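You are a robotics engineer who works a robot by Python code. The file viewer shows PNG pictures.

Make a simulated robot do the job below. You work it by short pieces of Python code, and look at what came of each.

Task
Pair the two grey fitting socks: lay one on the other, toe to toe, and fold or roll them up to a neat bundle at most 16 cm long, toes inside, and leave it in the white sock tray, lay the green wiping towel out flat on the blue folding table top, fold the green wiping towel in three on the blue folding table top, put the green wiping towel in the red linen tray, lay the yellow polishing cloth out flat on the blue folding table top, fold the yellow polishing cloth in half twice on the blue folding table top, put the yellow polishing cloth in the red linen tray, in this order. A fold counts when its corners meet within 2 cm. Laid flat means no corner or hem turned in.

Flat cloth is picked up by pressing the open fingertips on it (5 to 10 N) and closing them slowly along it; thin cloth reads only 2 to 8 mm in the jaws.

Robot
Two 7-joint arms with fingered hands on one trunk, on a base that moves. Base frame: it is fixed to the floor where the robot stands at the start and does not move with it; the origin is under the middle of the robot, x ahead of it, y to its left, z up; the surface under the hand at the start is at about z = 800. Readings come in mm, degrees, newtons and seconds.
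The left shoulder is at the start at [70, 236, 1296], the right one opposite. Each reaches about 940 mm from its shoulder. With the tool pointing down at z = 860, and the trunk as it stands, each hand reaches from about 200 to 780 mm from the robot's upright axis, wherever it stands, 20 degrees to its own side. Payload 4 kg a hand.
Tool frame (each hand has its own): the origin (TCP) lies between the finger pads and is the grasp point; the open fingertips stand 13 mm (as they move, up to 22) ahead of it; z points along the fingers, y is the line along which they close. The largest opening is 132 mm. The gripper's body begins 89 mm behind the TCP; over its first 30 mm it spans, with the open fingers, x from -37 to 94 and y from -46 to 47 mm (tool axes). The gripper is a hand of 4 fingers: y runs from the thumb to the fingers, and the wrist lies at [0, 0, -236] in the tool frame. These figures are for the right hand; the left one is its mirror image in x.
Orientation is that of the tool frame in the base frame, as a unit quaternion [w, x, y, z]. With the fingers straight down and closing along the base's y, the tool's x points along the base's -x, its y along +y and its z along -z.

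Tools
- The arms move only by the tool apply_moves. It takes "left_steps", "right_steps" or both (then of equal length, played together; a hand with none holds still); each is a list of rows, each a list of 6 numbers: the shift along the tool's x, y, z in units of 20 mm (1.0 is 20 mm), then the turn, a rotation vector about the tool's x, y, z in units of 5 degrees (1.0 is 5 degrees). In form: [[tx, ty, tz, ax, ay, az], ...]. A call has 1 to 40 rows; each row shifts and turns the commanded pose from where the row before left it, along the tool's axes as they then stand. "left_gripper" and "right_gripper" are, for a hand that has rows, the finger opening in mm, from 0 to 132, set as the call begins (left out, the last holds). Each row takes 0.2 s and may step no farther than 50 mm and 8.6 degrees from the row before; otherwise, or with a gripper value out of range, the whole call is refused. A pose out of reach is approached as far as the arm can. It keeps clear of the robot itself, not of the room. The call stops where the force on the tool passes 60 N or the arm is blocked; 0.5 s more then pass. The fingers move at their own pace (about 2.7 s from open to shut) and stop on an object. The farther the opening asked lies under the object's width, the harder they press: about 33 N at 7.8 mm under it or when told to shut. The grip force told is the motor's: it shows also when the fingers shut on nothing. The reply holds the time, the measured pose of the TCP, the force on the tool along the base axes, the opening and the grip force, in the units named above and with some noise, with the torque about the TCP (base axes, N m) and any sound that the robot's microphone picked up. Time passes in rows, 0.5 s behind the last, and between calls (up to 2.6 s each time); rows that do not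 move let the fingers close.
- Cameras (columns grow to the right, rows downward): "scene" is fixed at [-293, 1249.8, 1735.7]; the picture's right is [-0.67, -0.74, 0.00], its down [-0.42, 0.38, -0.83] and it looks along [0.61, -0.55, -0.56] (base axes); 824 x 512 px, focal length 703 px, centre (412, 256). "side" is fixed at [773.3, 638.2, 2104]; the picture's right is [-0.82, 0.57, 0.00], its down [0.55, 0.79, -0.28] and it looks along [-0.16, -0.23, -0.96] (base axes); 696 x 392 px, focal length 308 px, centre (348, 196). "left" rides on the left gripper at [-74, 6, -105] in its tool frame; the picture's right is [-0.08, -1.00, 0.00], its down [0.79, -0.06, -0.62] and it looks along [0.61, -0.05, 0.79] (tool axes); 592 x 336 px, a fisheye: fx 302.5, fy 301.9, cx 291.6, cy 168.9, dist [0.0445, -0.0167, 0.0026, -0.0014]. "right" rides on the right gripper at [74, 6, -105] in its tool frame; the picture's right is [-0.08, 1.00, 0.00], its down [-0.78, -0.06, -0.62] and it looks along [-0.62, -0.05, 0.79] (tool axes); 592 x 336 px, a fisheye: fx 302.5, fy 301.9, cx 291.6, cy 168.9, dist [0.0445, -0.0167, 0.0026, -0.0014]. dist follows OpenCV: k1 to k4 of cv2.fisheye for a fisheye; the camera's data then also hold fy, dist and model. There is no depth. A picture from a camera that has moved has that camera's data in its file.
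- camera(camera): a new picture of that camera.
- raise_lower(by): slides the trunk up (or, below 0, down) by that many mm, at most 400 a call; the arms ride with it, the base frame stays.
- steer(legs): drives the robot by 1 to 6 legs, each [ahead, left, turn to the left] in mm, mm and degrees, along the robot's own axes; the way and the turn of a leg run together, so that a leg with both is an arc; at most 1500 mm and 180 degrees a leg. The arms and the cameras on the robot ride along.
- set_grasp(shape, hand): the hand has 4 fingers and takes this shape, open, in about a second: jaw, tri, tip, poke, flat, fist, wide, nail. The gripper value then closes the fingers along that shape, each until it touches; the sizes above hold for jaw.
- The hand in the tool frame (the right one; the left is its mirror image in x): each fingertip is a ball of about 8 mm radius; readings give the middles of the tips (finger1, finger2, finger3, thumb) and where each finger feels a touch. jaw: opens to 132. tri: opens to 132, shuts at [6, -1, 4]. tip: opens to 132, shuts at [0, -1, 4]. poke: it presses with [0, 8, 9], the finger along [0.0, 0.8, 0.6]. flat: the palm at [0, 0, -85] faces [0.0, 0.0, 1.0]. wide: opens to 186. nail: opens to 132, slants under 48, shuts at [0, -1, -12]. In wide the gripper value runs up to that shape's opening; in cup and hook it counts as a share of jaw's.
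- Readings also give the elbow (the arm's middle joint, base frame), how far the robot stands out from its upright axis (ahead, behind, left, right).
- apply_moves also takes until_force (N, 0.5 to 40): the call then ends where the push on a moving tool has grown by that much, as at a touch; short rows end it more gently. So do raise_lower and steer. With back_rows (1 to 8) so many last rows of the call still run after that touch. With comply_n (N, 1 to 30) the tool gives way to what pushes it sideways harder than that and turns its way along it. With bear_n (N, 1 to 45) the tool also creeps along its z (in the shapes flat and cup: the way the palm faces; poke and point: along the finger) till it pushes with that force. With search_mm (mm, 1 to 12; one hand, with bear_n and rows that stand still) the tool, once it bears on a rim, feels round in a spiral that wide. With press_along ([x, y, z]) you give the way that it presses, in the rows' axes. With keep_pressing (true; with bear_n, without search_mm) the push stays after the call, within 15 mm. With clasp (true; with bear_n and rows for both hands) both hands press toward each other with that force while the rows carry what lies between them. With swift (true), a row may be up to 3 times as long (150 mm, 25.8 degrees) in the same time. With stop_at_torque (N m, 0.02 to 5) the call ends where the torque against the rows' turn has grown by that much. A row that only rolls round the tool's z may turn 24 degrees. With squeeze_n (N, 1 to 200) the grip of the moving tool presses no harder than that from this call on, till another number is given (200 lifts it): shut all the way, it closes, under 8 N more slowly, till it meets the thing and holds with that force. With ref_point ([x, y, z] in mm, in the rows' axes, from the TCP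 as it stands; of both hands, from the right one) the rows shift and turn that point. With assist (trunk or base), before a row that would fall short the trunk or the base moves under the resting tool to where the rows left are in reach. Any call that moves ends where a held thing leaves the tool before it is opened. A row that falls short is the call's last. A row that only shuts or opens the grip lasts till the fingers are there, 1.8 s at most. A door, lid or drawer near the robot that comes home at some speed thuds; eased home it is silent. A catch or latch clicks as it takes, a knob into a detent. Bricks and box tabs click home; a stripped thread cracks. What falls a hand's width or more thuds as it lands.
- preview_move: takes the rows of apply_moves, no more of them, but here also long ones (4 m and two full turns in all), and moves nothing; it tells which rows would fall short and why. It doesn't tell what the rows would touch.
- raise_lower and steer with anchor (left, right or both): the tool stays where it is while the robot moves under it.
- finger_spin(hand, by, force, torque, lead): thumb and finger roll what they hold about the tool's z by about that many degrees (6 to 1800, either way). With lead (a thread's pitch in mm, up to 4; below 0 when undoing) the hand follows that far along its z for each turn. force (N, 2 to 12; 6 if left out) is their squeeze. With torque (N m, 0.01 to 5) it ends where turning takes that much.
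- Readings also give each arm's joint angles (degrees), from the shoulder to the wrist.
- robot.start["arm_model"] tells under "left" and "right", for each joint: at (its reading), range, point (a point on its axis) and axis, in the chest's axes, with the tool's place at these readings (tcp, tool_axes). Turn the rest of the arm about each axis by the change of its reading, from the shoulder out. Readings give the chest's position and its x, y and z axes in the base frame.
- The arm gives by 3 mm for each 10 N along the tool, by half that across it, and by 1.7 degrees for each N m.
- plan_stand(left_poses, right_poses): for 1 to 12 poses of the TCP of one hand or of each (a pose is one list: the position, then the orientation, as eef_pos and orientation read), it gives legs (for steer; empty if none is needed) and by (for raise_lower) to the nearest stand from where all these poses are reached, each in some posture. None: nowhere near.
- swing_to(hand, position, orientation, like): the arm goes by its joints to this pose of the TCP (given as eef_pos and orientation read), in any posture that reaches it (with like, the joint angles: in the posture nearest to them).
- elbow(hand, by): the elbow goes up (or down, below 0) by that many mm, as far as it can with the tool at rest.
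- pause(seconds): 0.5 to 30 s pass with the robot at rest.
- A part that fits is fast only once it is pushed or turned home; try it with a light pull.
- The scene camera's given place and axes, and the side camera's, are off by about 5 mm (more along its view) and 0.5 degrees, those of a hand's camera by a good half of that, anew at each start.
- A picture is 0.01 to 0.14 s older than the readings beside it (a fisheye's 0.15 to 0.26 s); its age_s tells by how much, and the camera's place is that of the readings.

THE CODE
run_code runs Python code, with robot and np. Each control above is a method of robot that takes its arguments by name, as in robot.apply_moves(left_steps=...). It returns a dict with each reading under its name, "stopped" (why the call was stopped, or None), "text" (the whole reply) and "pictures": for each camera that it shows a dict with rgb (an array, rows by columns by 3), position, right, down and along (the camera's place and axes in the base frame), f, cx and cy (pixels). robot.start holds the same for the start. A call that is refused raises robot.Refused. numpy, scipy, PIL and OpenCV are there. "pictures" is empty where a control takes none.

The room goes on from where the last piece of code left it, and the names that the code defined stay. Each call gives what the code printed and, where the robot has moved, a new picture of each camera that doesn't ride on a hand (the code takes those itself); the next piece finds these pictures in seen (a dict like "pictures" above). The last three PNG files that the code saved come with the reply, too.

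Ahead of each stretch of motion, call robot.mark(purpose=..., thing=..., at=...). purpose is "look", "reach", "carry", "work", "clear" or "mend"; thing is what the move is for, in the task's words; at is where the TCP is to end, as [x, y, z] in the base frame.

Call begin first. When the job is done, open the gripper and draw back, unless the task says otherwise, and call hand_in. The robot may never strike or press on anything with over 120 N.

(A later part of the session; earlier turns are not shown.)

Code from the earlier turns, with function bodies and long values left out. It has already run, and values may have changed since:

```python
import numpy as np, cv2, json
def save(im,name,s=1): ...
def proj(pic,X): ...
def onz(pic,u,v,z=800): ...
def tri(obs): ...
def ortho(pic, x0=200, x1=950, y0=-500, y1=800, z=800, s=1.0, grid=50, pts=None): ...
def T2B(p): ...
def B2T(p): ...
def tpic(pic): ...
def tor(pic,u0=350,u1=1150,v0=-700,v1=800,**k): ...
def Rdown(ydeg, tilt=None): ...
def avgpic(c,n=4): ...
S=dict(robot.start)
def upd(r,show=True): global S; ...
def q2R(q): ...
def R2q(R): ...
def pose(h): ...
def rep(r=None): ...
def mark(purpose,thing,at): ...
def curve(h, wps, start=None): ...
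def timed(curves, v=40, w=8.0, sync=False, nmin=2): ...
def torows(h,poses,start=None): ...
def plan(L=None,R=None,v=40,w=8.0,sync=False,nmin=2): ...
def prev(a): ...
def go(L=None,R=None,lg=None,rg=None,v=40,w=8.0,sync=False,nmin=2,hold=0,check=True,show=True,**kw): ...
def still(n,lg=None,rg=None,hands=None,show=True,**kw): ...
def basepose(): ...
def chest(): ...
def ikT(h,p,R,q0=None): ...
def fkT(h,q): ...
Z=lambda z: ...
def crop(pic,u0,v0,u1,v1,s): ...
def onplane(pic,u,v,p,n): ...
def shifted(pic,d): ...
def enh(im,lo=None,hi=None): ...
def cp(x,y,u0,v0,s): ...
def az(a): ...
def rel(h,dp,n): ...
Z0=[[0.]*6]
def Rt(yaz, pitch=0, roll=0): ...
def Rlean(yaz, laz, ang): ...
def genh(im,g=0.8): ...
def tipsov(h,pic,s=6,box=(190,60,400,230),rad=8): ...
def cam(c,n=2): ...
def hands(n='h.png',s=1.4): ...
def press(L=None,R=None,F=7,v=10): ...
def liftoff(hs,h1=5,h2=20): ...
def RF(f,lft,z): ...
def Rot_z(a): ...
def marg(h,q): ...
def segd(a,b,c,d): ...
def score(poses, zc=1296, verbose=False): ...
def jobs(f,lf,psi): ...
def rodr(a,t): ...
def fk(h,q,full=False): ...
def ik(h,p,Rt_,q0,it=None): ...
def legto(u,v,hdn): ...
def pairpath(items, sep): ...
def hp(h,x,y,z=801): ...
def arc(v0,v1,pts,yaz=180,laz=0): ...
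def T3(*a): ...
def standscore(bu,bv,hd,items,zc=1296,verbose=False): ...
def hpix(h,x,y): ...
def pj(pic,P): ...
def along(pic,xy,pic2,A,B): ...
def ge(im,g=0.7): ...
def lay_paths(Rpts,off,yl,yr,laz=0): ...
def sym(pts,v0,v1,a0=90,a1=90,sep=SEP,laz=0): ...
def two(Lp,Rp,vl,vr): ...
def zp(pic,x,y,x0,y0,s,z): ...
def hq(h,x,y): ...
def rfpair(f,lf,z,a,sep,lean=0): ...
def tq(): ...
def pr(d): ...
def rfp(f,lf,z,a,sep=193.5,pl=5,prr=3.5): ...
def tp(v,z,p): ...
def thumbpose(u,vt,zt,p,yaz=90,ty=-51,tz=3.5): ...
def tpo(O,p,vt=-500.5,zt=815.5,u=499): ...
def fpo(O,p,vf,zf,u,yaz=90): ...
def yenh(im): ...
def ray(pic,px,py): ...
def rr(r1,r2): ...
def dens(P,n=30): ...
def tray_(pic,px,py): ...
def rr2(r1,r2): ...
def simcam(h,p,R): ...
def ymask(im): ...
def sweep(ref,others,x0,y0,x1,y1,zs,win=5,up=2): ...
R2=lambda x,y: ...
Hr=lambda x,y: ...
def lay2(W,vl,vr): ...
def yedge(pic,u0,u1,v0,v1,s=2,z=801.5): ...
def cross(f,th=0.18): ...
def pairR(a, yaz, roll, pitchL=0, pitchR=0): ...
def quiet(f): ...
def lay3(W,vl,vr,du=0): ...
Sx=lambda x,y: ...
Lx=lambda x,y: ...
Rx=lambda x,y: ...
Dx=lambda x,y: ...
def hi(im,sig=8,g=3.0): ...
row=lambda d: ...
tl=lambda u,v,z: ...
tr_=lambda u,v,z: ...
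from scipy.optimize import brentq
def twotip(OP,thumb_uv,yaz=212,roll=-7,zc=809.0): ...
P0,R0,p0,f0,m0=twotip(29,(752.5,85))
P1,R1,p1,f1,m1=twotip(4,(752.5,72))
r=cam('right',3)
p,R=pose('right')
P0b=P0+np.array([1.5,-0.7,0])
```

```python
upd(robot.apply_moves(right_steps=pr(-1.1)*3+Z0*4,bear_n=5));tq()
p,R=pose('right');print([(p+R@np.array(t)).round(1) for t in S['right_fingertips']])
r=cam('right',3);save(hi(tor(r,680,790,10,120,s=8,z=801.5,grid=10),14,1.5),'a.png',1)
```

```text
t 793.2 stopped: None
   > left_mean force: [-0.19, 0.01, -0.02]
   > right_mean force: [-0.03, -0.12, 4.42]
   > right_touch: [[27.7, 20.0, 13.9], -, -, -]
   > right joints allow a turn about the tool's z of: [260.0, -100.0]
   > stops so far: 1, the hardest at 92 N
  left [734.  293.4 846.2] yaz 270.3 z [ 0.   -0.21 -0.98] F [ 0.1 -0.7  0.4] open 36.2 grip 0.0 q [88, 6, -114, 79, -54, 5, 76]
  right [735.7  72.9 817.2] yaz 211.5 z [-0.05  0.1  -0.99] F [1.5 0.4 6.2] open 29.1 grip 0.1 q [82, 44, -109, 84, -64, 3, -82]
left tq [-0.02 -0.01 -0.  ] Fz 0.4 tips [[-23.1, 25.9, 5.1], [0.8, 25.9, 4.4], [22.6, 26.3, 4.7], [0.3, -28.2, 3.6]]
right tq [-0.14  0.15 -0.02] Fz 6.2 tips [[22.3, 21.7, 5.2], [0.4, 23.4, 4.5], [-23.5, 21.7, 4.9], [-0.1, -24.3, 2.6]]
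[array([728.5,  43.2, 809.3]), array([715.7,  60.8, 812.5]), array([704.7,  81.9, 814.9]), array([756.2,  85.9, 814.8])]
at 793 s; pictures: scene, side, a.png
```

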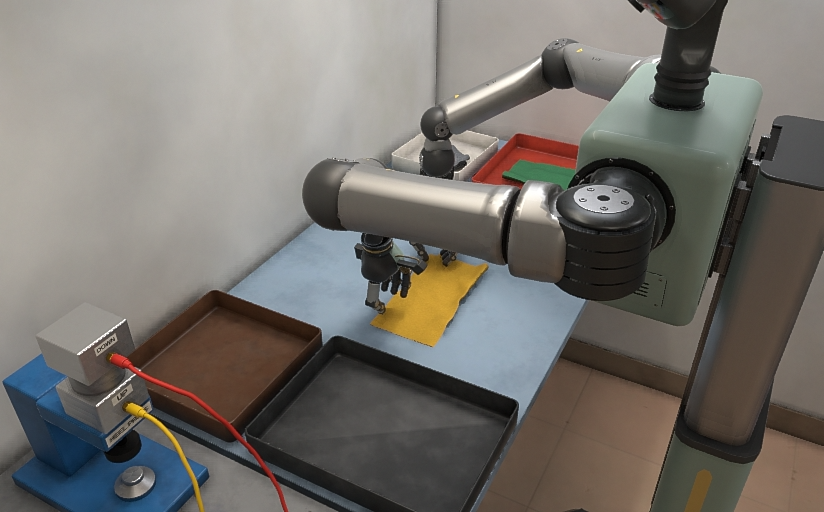

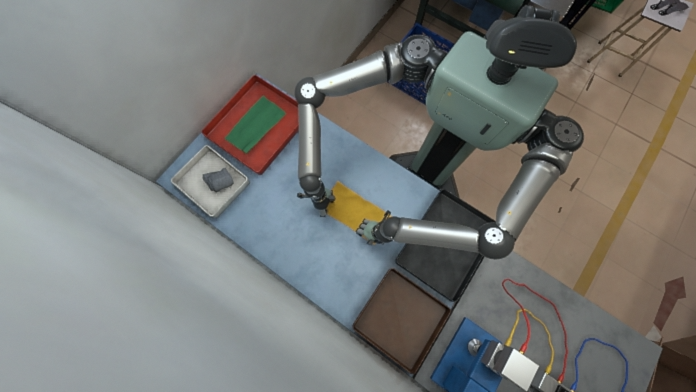

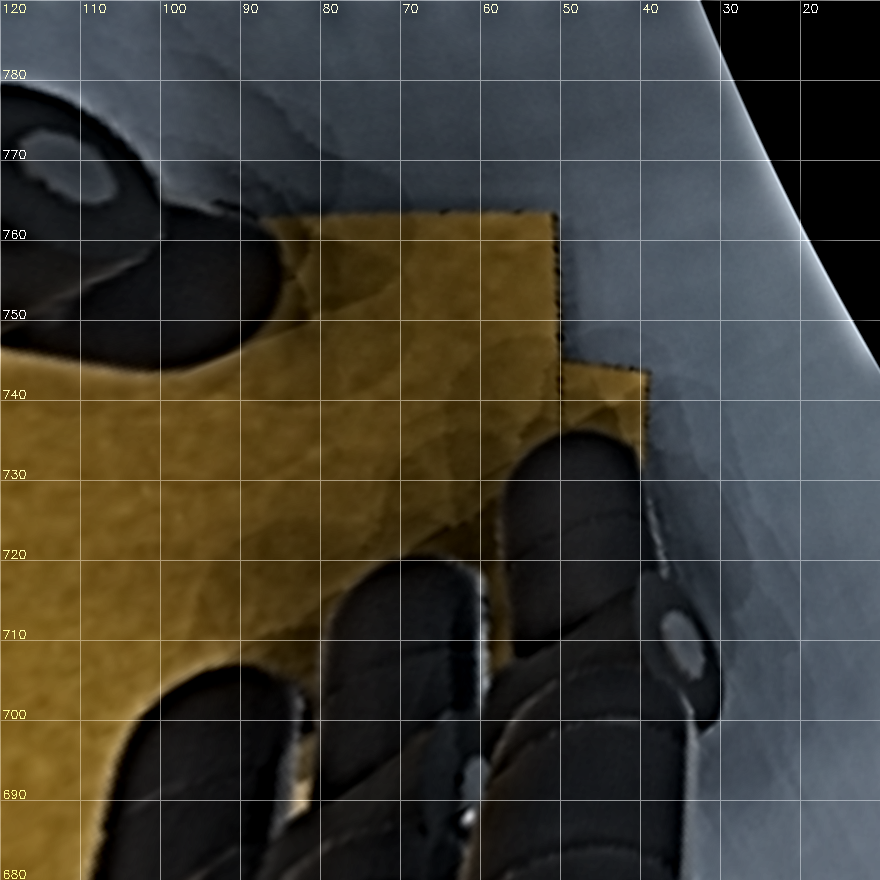

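```python
p,R=pose('right');Rn=Rt(212,1.2,-7)
go(R=[(p+np.array([0,0.5,3.5]),Rn),(p+np.array([0,3.3,3.]),Rn),(p+np.array([0,3.3,1.2]),Rn)],v=3,show=False)
upd(robot.apply_moves(right_steps=Z0*4,bear_n=6));tq()
r=cam('right',3);save(hi(tor(r,680,790,10,120,s=8,z=801.5,grid=10),14,1.5),'a.png',1)
```

```text
t 795.4 stopped: None
   > left_mean force: [0.02, -0.2, -0.09]
   > right_mean force: [-0.45, -0.5, 4.34]
   > right_touch: [[28.5, 20.9, 13.5], -, -, -]
   > right joints allow a turn about the tool's z of: [260.0, -100.0]
   > stops so far: 1, the hardest at 92 N
  left [733.8 293.4 846.4] yaz 270.3 z [ 0.   -0.21 -0.98] F [-0.3  0.4  0. ] open 36.2 grip 0.1 q [88, 6, -114, 79, -54, 5, 76]
  right [733.2  74.4 816.7] yaz 211.8 z [-0.09  0.09 -0.99] F [-1.8 -0.1  6.7] open 29.6 grip 0.2 q [82, 42, -109, 82, -66, 5, -82]
left tq [0. 0. 0.] Fz 0.0 tips [[-23.1, 25.9, 5.1], [0.8, 25.9, 4.4], [22.6, 26.3, 4.7], [0.3, -28.2, 3.6]]
right tq [-0.14  0.12  0.04] Fz 6.7 tips [[22.9, 22.6, 4.6], [0.4, 23.4, 4.5], [-23.5, 21.7, 4.9], [-0.1, -24.3, 2.6]]
at 795 s; pictures: scene, side, a.png
```

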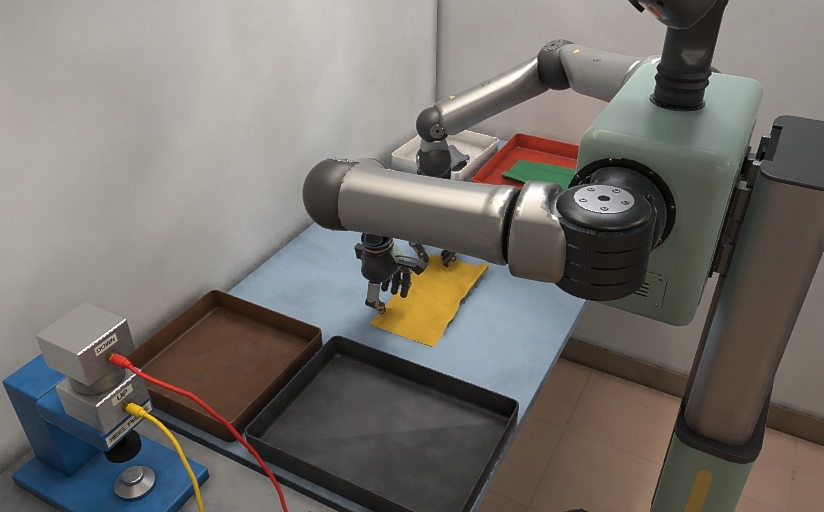

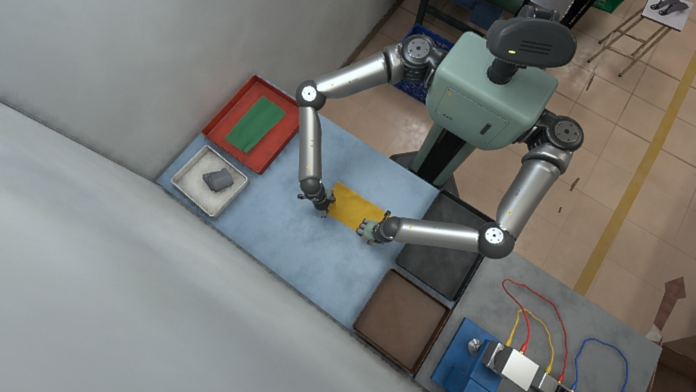

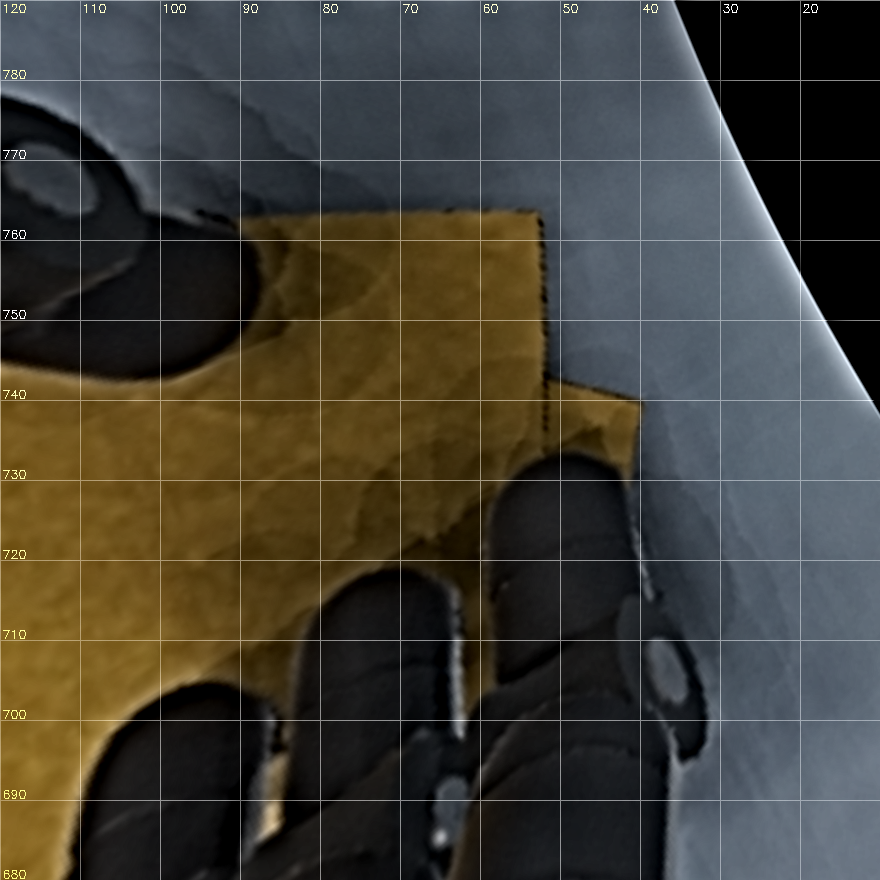

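```python
upd(robot.apply_moves(right_steps=pr(0.9)+Z0,bear_n=6),False);tq()
rows=rel('right',np.array([11.5,-6.5,0]),7)
for x in rows: x[3]=-0.3/5
upd(robot.apply_moves(right_steps=rows+Z0*2,right_gripper=2,squeeze_n=7,bear_n=6));tq()
r=cam('right',3);save(hi(tor(r,680,790,10,120,s=8,z=801.5,grid=10),14,1.5),'a.png',1);save(genh(r['rgb']),'b.png',2)
```

```text
left tq [0.05 0.01 0.02] Fz 0.7 tips [[-23.1, 25.9, 5.1], [0.8, 25.9, 4.4], [22.6, 26.3, 4.7], [0.3, -28.2, 3.6]]
right tq [-0.15  0.14  0.06] Fz 5.0 tips [[23.2, 21.2, 5.3], [0.4, 23.4, 4.5], [-23.5, 21.7, 4.9], [-0.1, -24.3, 2.6]]
t 798.5 stopped: None
   > left_mean force: [-0.07, -0.13, 0.04]
   > right_mean force: [-1.21, -0.15, 6.88]
   > right joints allow a turn about the tool's z of: [260.0, -100.0]
   > stops so far: 1, the hardest at 92 N
  left [734.4 293.3 846.4] yaz 270.3 z [ 0.   -0.21 -0.98] F [ 0.2  0.  -0.3] open 36.2 grip 0.0 q [88, 6, -114, 79, -54, 5, 76]
  right [746.   69.1 817.2] yaz 212.1 z [-0.13  0.07 -0.99] F [-0.1  0.1  5.6] open 0.1 grip 7.1 q [83, 38, -110, 75, -68, 8, -84]
left tq [0.01 0.01 0.01] Fz -0.3 tips [[-23.1, 25.9, 5.1], [0.8, 25.9, 4.4], [22.6, 26.3, 4.7], [0.3, -28.2, 3.6]]
right tq [ 0.03 -0.01 -0.02] Fz 5.6 tips [[23.5, 3.0, 4.2], [-0.5, 6.1, 7.1], [-23.1, 0.3, 4.7], [0.0, -10.5, 4.8]]
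at 799 s; pictures: scene, side, a.png, b.png
```

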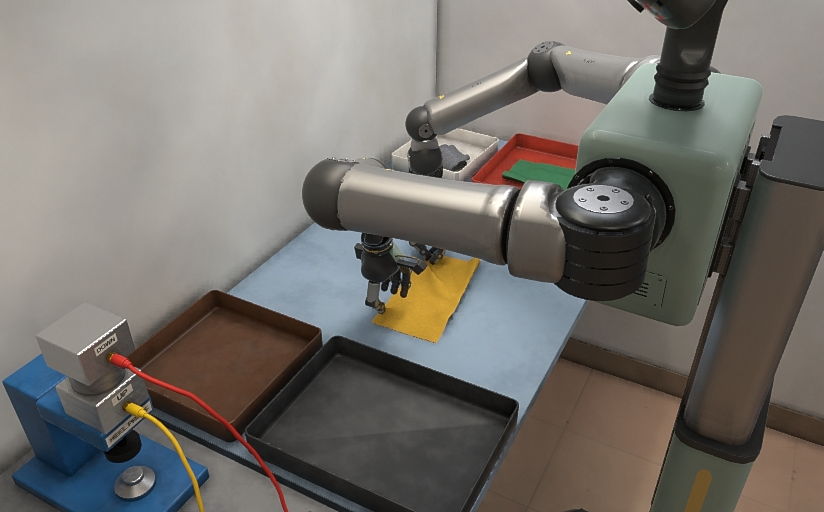

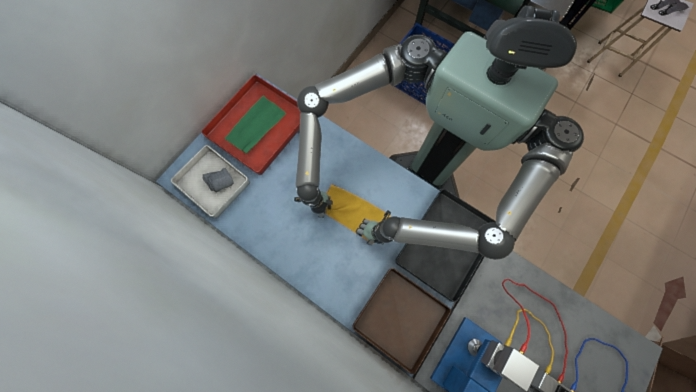

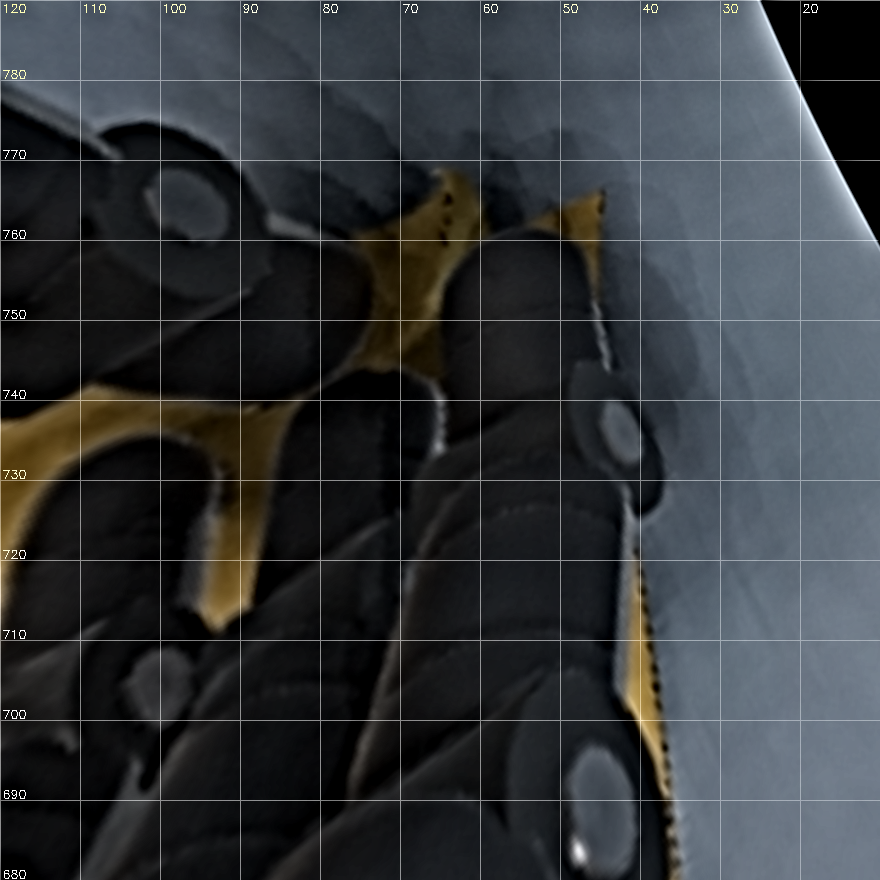

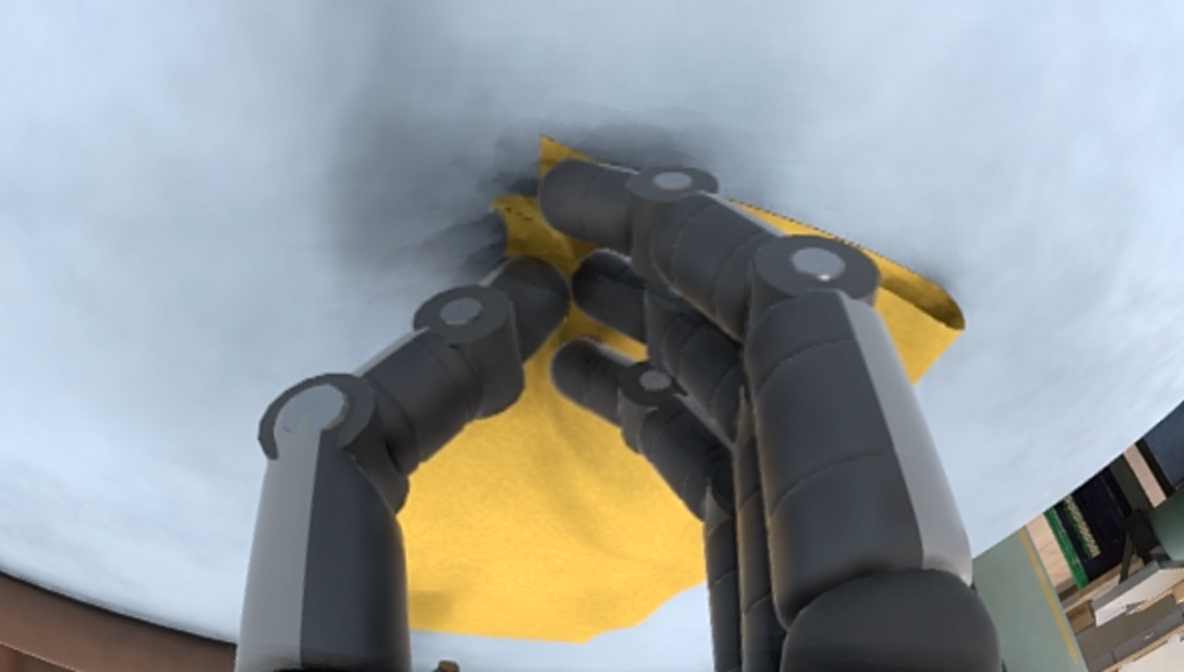

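```python
upd(robot.apply_moves(right_steps=rel('right',Z(5),2)),False)
upd(robot.apply_moves(right_steps=Z0*3+rel('right',np.array([-3,-6,26.]),4),right_gripper=24,squeeze_n=30))
r=cam('right',4);l=cam('left',2);sd=cam('side',4);sc=cam('scene',3)
save(hi(tor(r,600,790,0,160,s=5,z=801.5,grid=10),14,1.5),'a.png',1);save(genh(r['rgb']),'b.png',2)
save(np.hstack([tor(sc,560,800,0,380,s=2.2),tor(sd,560,800,0,380,s=2.2)]),'c.png',1)
```

```text
t 802.1 stopped: None
   > right joints allow a turn about the tool's z of: [260.0, -100.0]
   > stops so far: 1, the hardest at 92 N
  left [735.3 292.8 846.9] yaz 270.3 z [ 0.   -0.21 -0.98] F [-0.2 -0.2  0. ] open 36.2 grip 0.0 q [88, 6, -114, 79, -54, 5, 76]
  right [742.4  62.9 845.6] yaz 212.1 z [-0.13  0.07 -0.99] F [ 0.1 -0.4  0.5] open 23.7 grip 0.0 q [86, 41, -109, 79, -71, 8, -84]
at 802 s; pictures: scene, side, a.png, b.png, c.png
```

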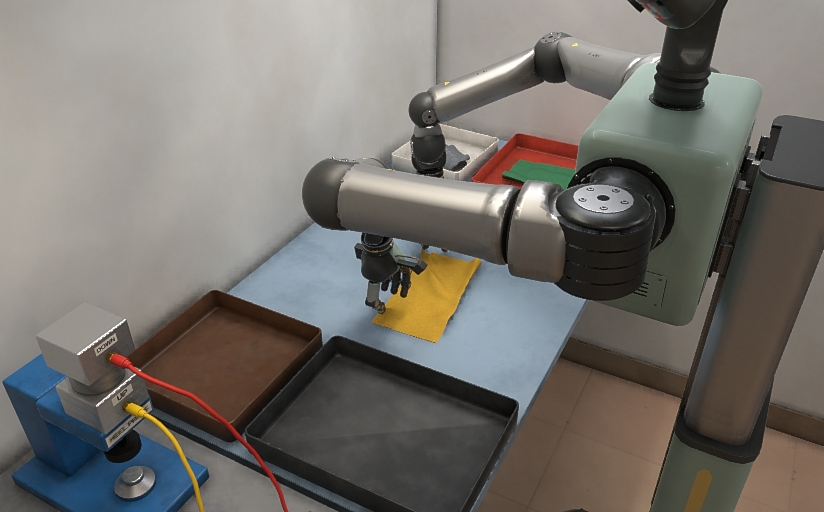

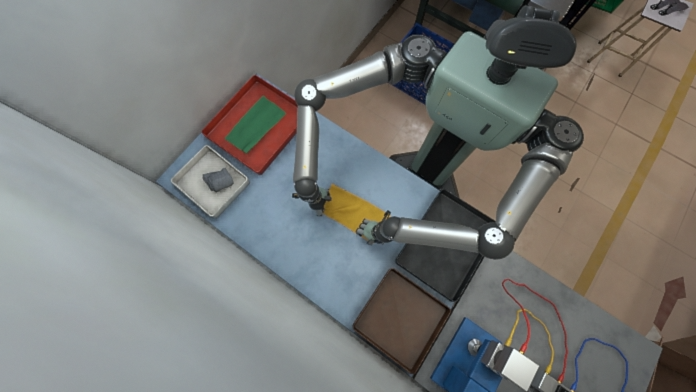

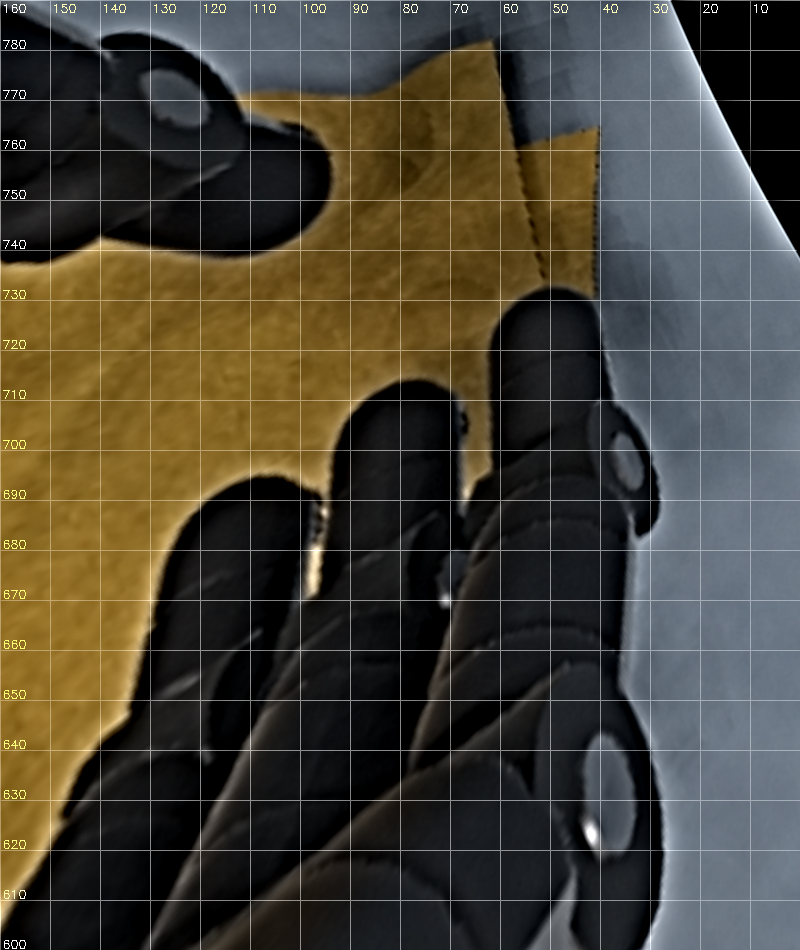

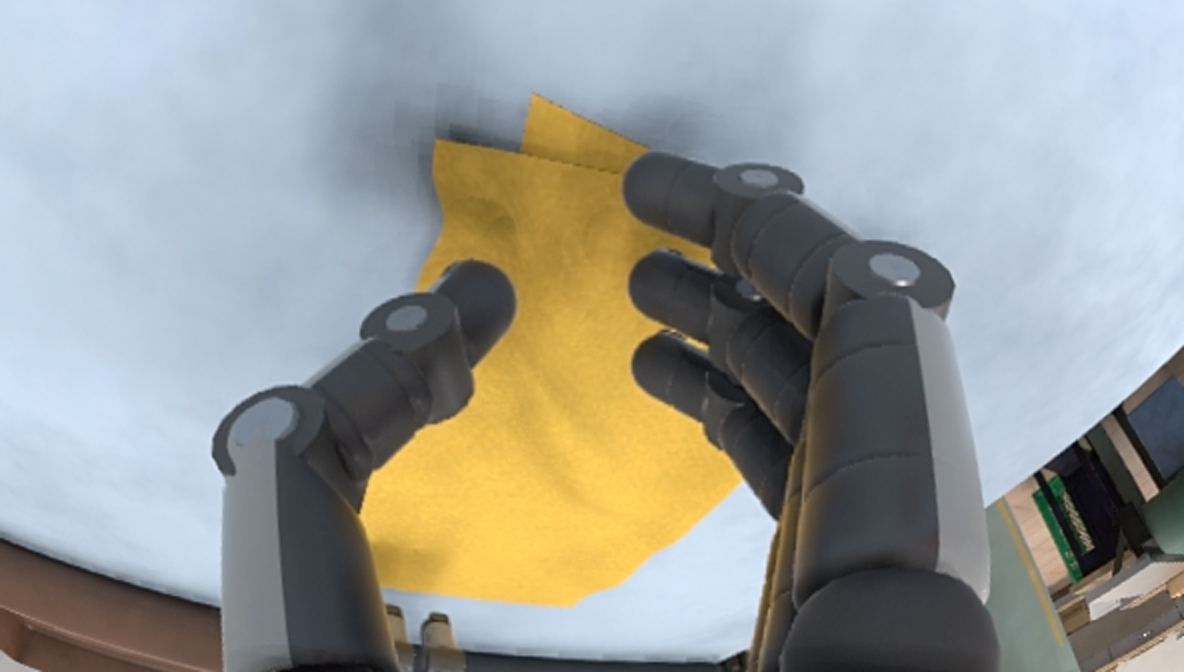

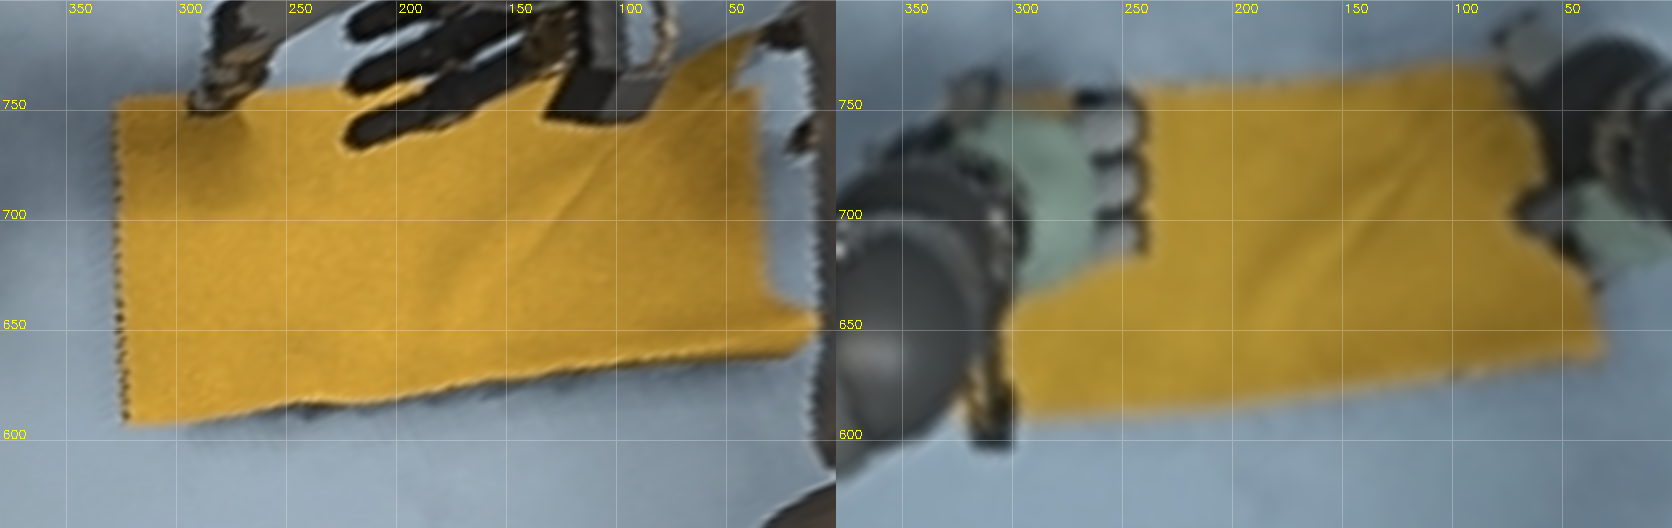

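```python
sc=cam('scene',8);r=cam('right',4);l=cam('left',4)
save(hi(crop(sc,400,225,490,290,13),16,1.5),'a.png',1)
save(hi(crop(r,190,30,340,150,7),16,1.5),'b.png',1)
save(genh(l['rgb']),'c.png',2)
o,d=tray_(r,436/2-.25,140/2-.25)
for z in (802,810,820,830):
    X=o+d*(z-o[2])/d[2];print(X.round(1),proj(tpic(sc),X).round(1),proj(tpic(l),X).round(1))
```

```text
[781.7  61.7 802. ] [418.5 254. ] [ 48.9 121.5]
[782.2  57.6 810. ] [419.2 250.2] [ 40.6 125.8]
[782.8  52.5 820. ] [420.  245.6] [ 30.3 131.3]
[783.4  47.4 830. ] [420.8 240.9] [ 20. 137.]
at 802 s; pictures: a.png, b.png, c.png
```

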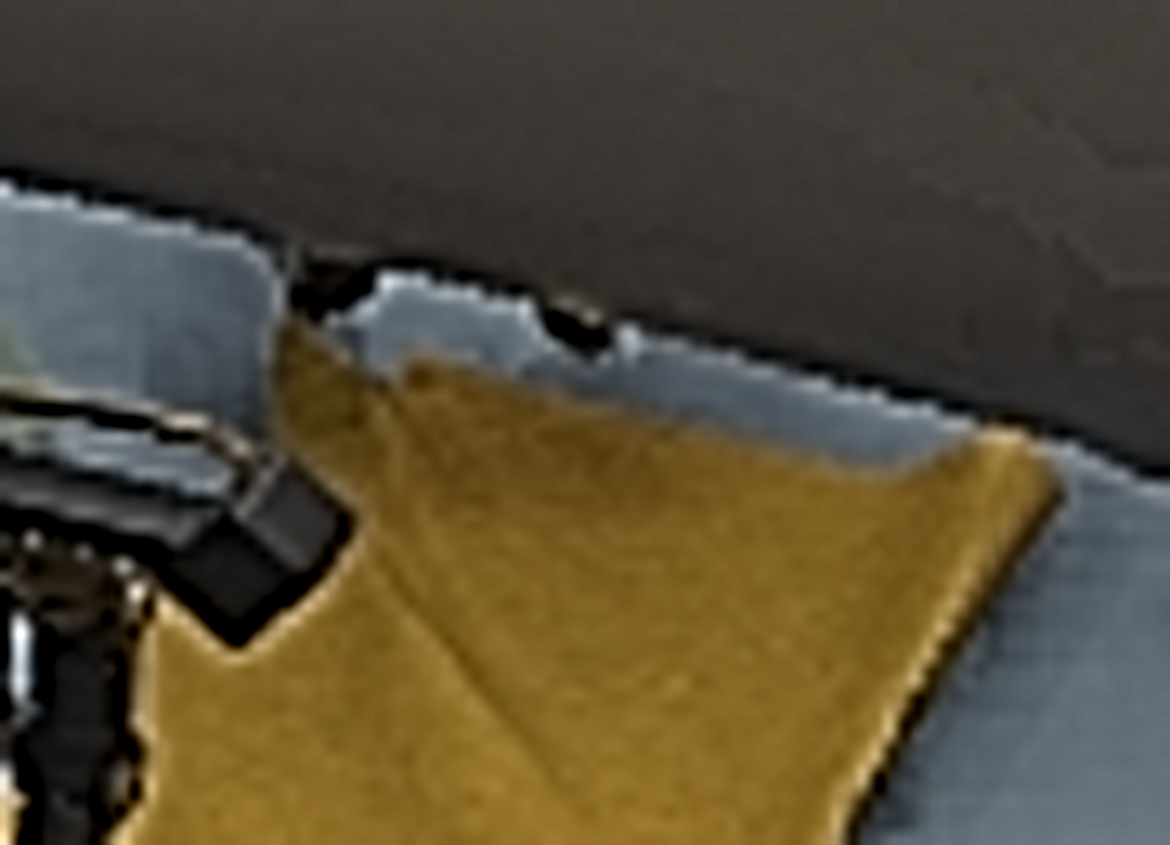

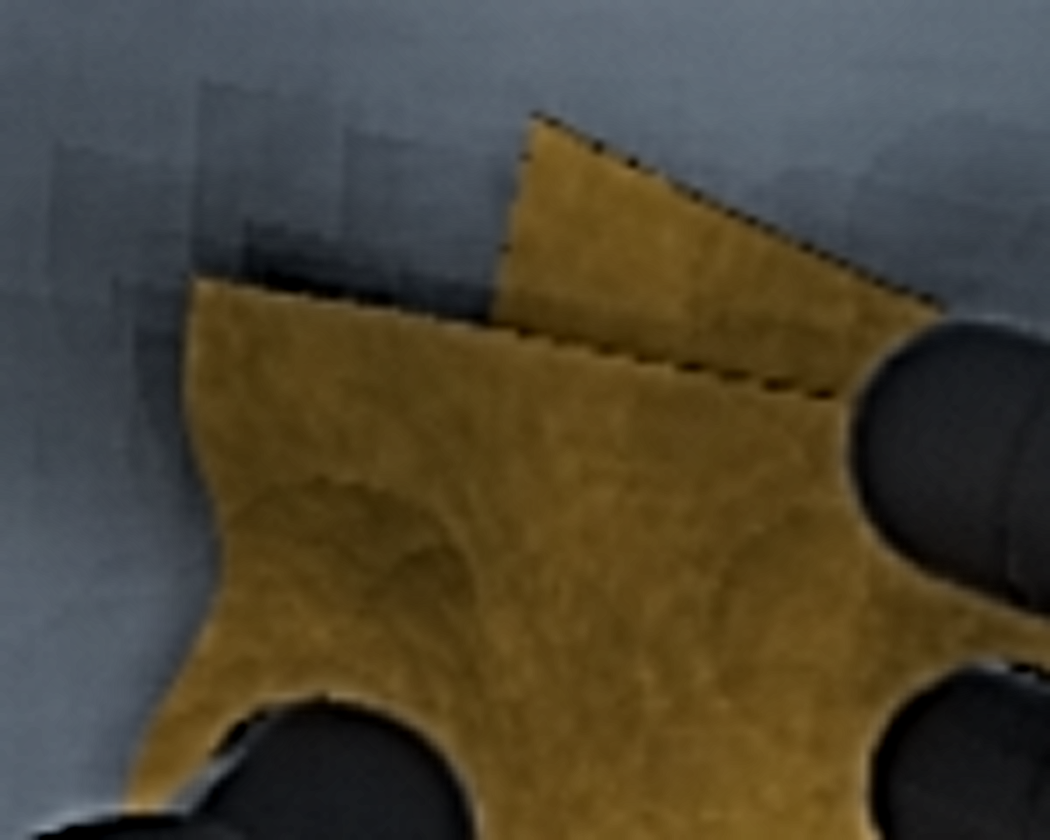

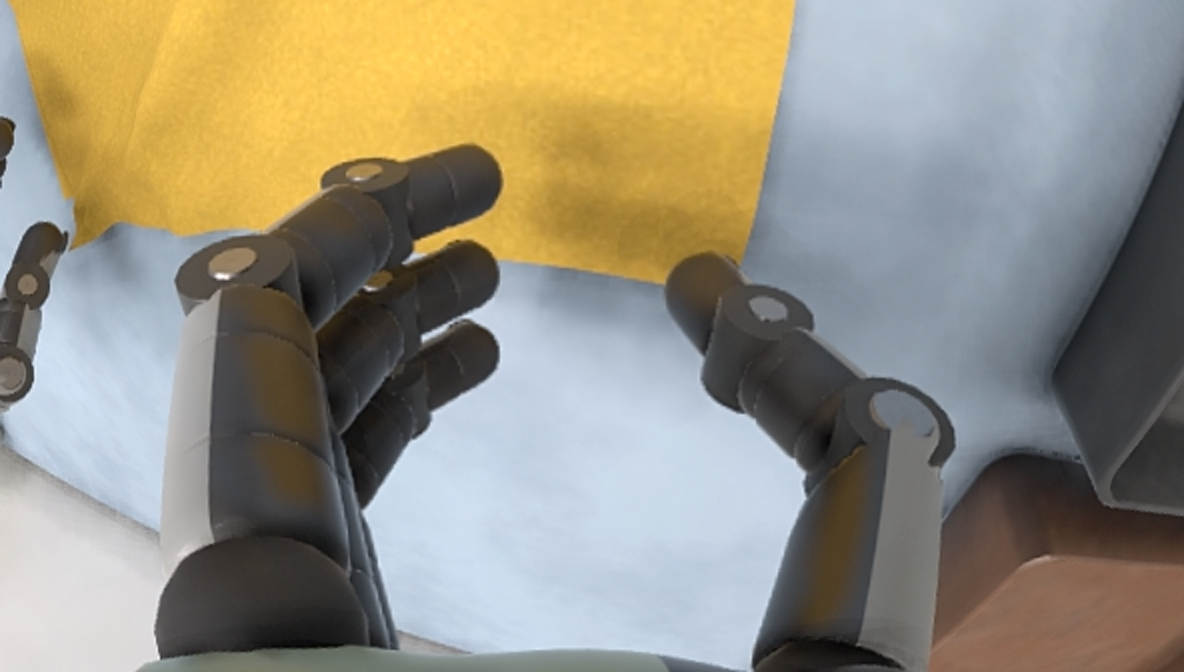

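```python
Tt=np.array([782,56,0.]);dr=az(146);Rc_=Rt(146,4)
mark('mend','yellow polishing cloth',list(Tt[:2]+17*dr[:2])+[816])
go(R=[(Tt+10*dr+Z(845),Rc_),(Tt+10*dr+Z(828),Rc_),(Tt+10*dr+Z(816.8),Rc_)],v=9,w=8,rg=30)
r=cam('right',3);save(hi(crop(r,200,60,400,260,5),16,1.2),'a.png',1)
sc=cam('scene',3);save(hi(crop(sc,390,225,490,290,11),16,1.5),'b.png',1)
```

```text
t 805.0 stopped: None
   > right_touch: [-, -, -, [-2.4, -28.6, 15.2]]
   > right joints allow a turn about the tool's z of: [200.0, -170.0]
   > stops so far: 1, the hardest at 92 N
  left [735.3 292.8 846.9] yaz 270.3 z [ 0.   -0.21 -0.98] F [0.2 0.  0. ] open 36.2 grip 0.0 q [87, 6, -114, 79, -53, 5, 76]
  right [773.   61.3 816.9] yaz 146.3 z [-0.06  0.04 -1.  ] F [0.9 0.1 0.5] open 29.3 grip 0.0 q [79, 37, -102, 71, -70, 1, -23]
at 805 s; pictures: scene, side, a.png, b.png
```

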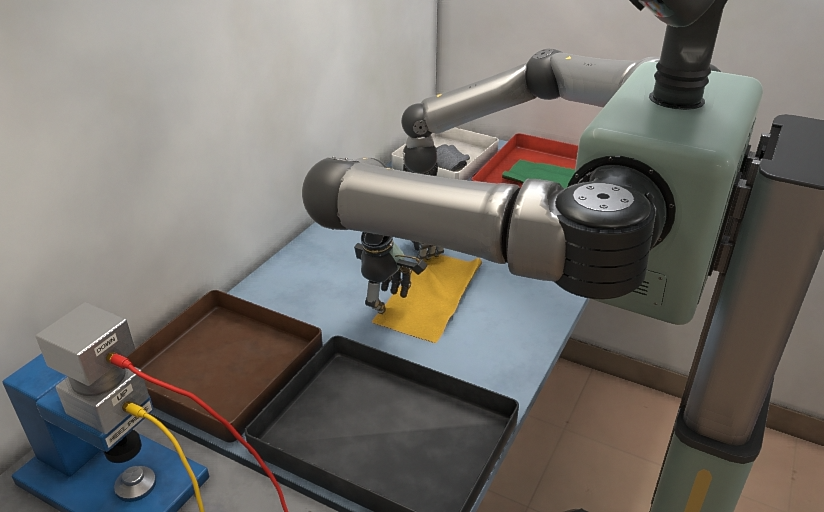

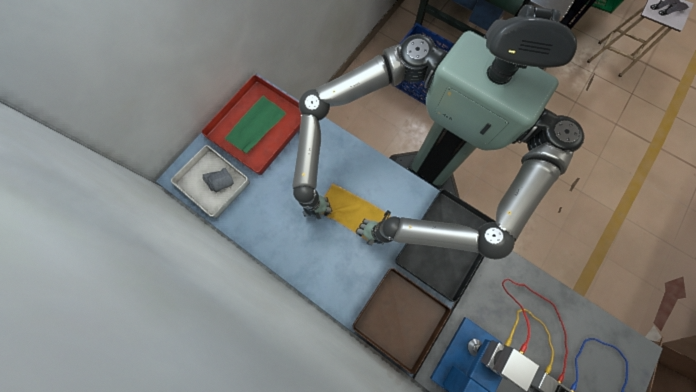

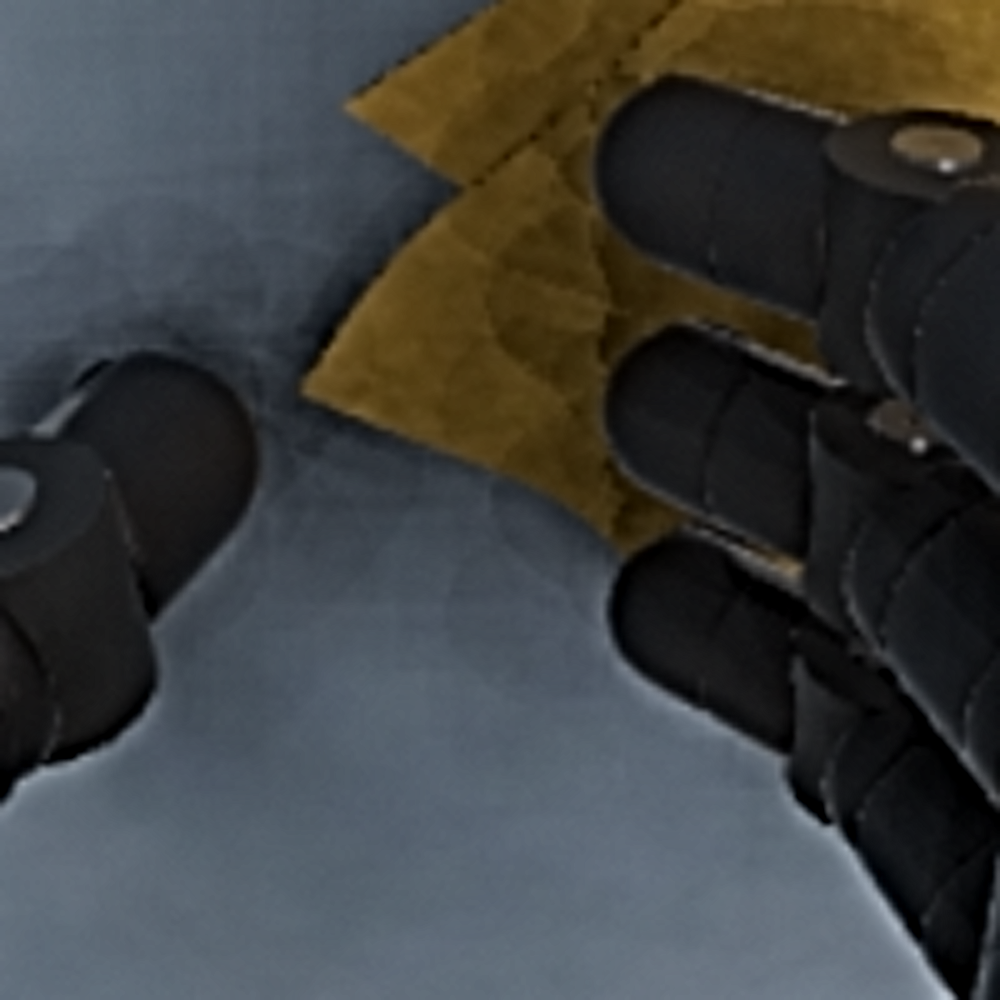

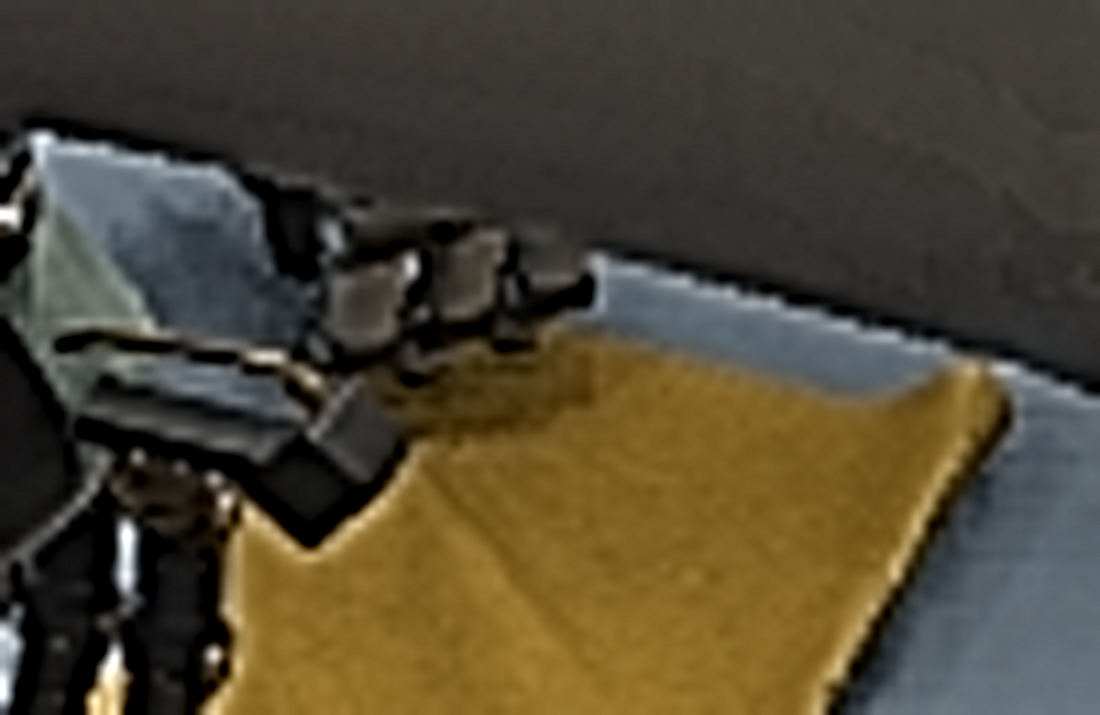

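```python
upd(robot.apply_moves(right_steps=rel('right',11*dr,4)))
r=cam('right',3);save(hi(crop(r,200,60,400,260,5),16,1.2),'a.png',1)
```

```text
t 806.1 stopped: None
   > right_touch: [-, -, -, [-1.2, -28.2, 14.7]]
   > right joints allow a turn about the tool's z of: [200.0, -170.0]
   > stops so far: 1, the hardest at 92 N
  left [735.3 292.8 846.9] yaz 270.3 z [ 0.   -0.21 -0.98] F [-0.2 -0.7 -0.5] open 36.2 grip 0.2 q [87, 6, -114, 79, -53, 5, 76]
  right [764.9  68.2 817. ] yaz 146.3 z [-0.06  0.04 -1.  ] F [-0.2  0.2  0.2] open 29.4 grip 0.1 q [78, 38, -102, 74, -70, 0, -21]
at 806 s; pictures: scene, side, a.png
```

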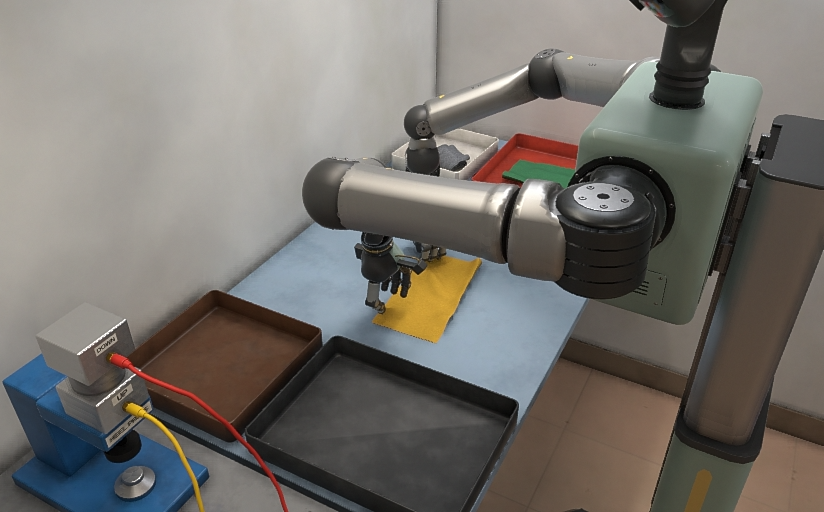

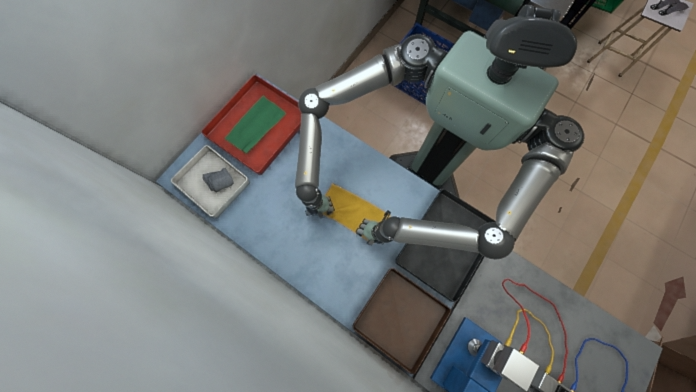

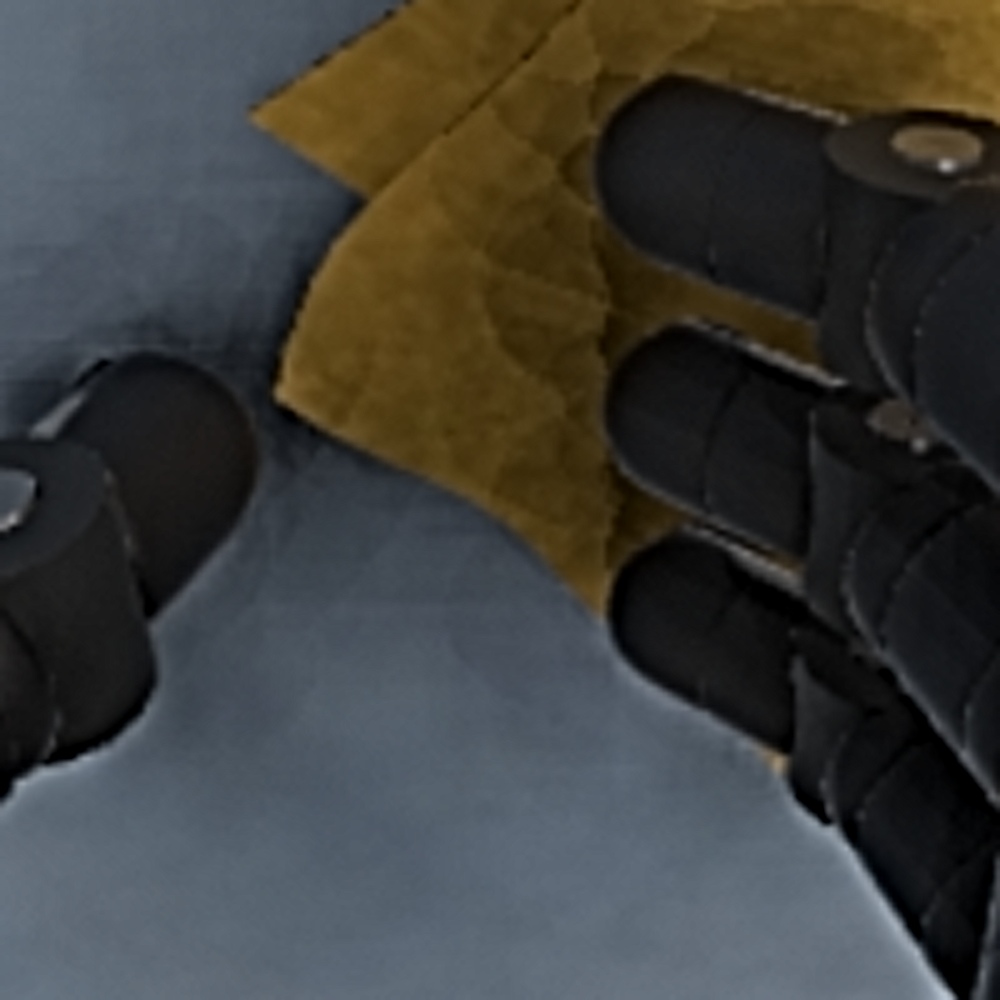

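```python
upd(robot.apply_moves(right_steps=rel('right',-2*dr,4)+Z0*4,right_gripper=0,squeeze_n=9),False)
upd(robot.apply_moves(right_steps=rel('right',Z(14),3)))
r=cam('right',3);save(hi(crop(r,180,30,420,260,4.3),16,1.2),'a.png',1)
sc=cam('scene',3);save(hi(crop(sc,390,225,490,290,11),16,1.5),'b.png',1)
```

```text
t 809.2 stopped: None
   > right joints allow a turn about the tool's z of: [200.0, -170.0]
   > stops so far: 1, the hardest at 92 N
  left [735.4 292.8 846.9] yaz 270.3 z [ 0.   -0.21 -0.98] F [0.6 0.6 0. ] open 36.2 grip 0.2 q [87, 6, -114, 79, -53, 5, 76]
  right [765.7  65.6 830.8] yaz 146.3 z [-0.06  0.04 -1.  ] F [-0.8  1.  -0.1] open 0.0 grip 8.6 q [80, 39, -102, 75, -72, 0, -21]
at 811 s; pictures: scene, side, a.png, b.png
```

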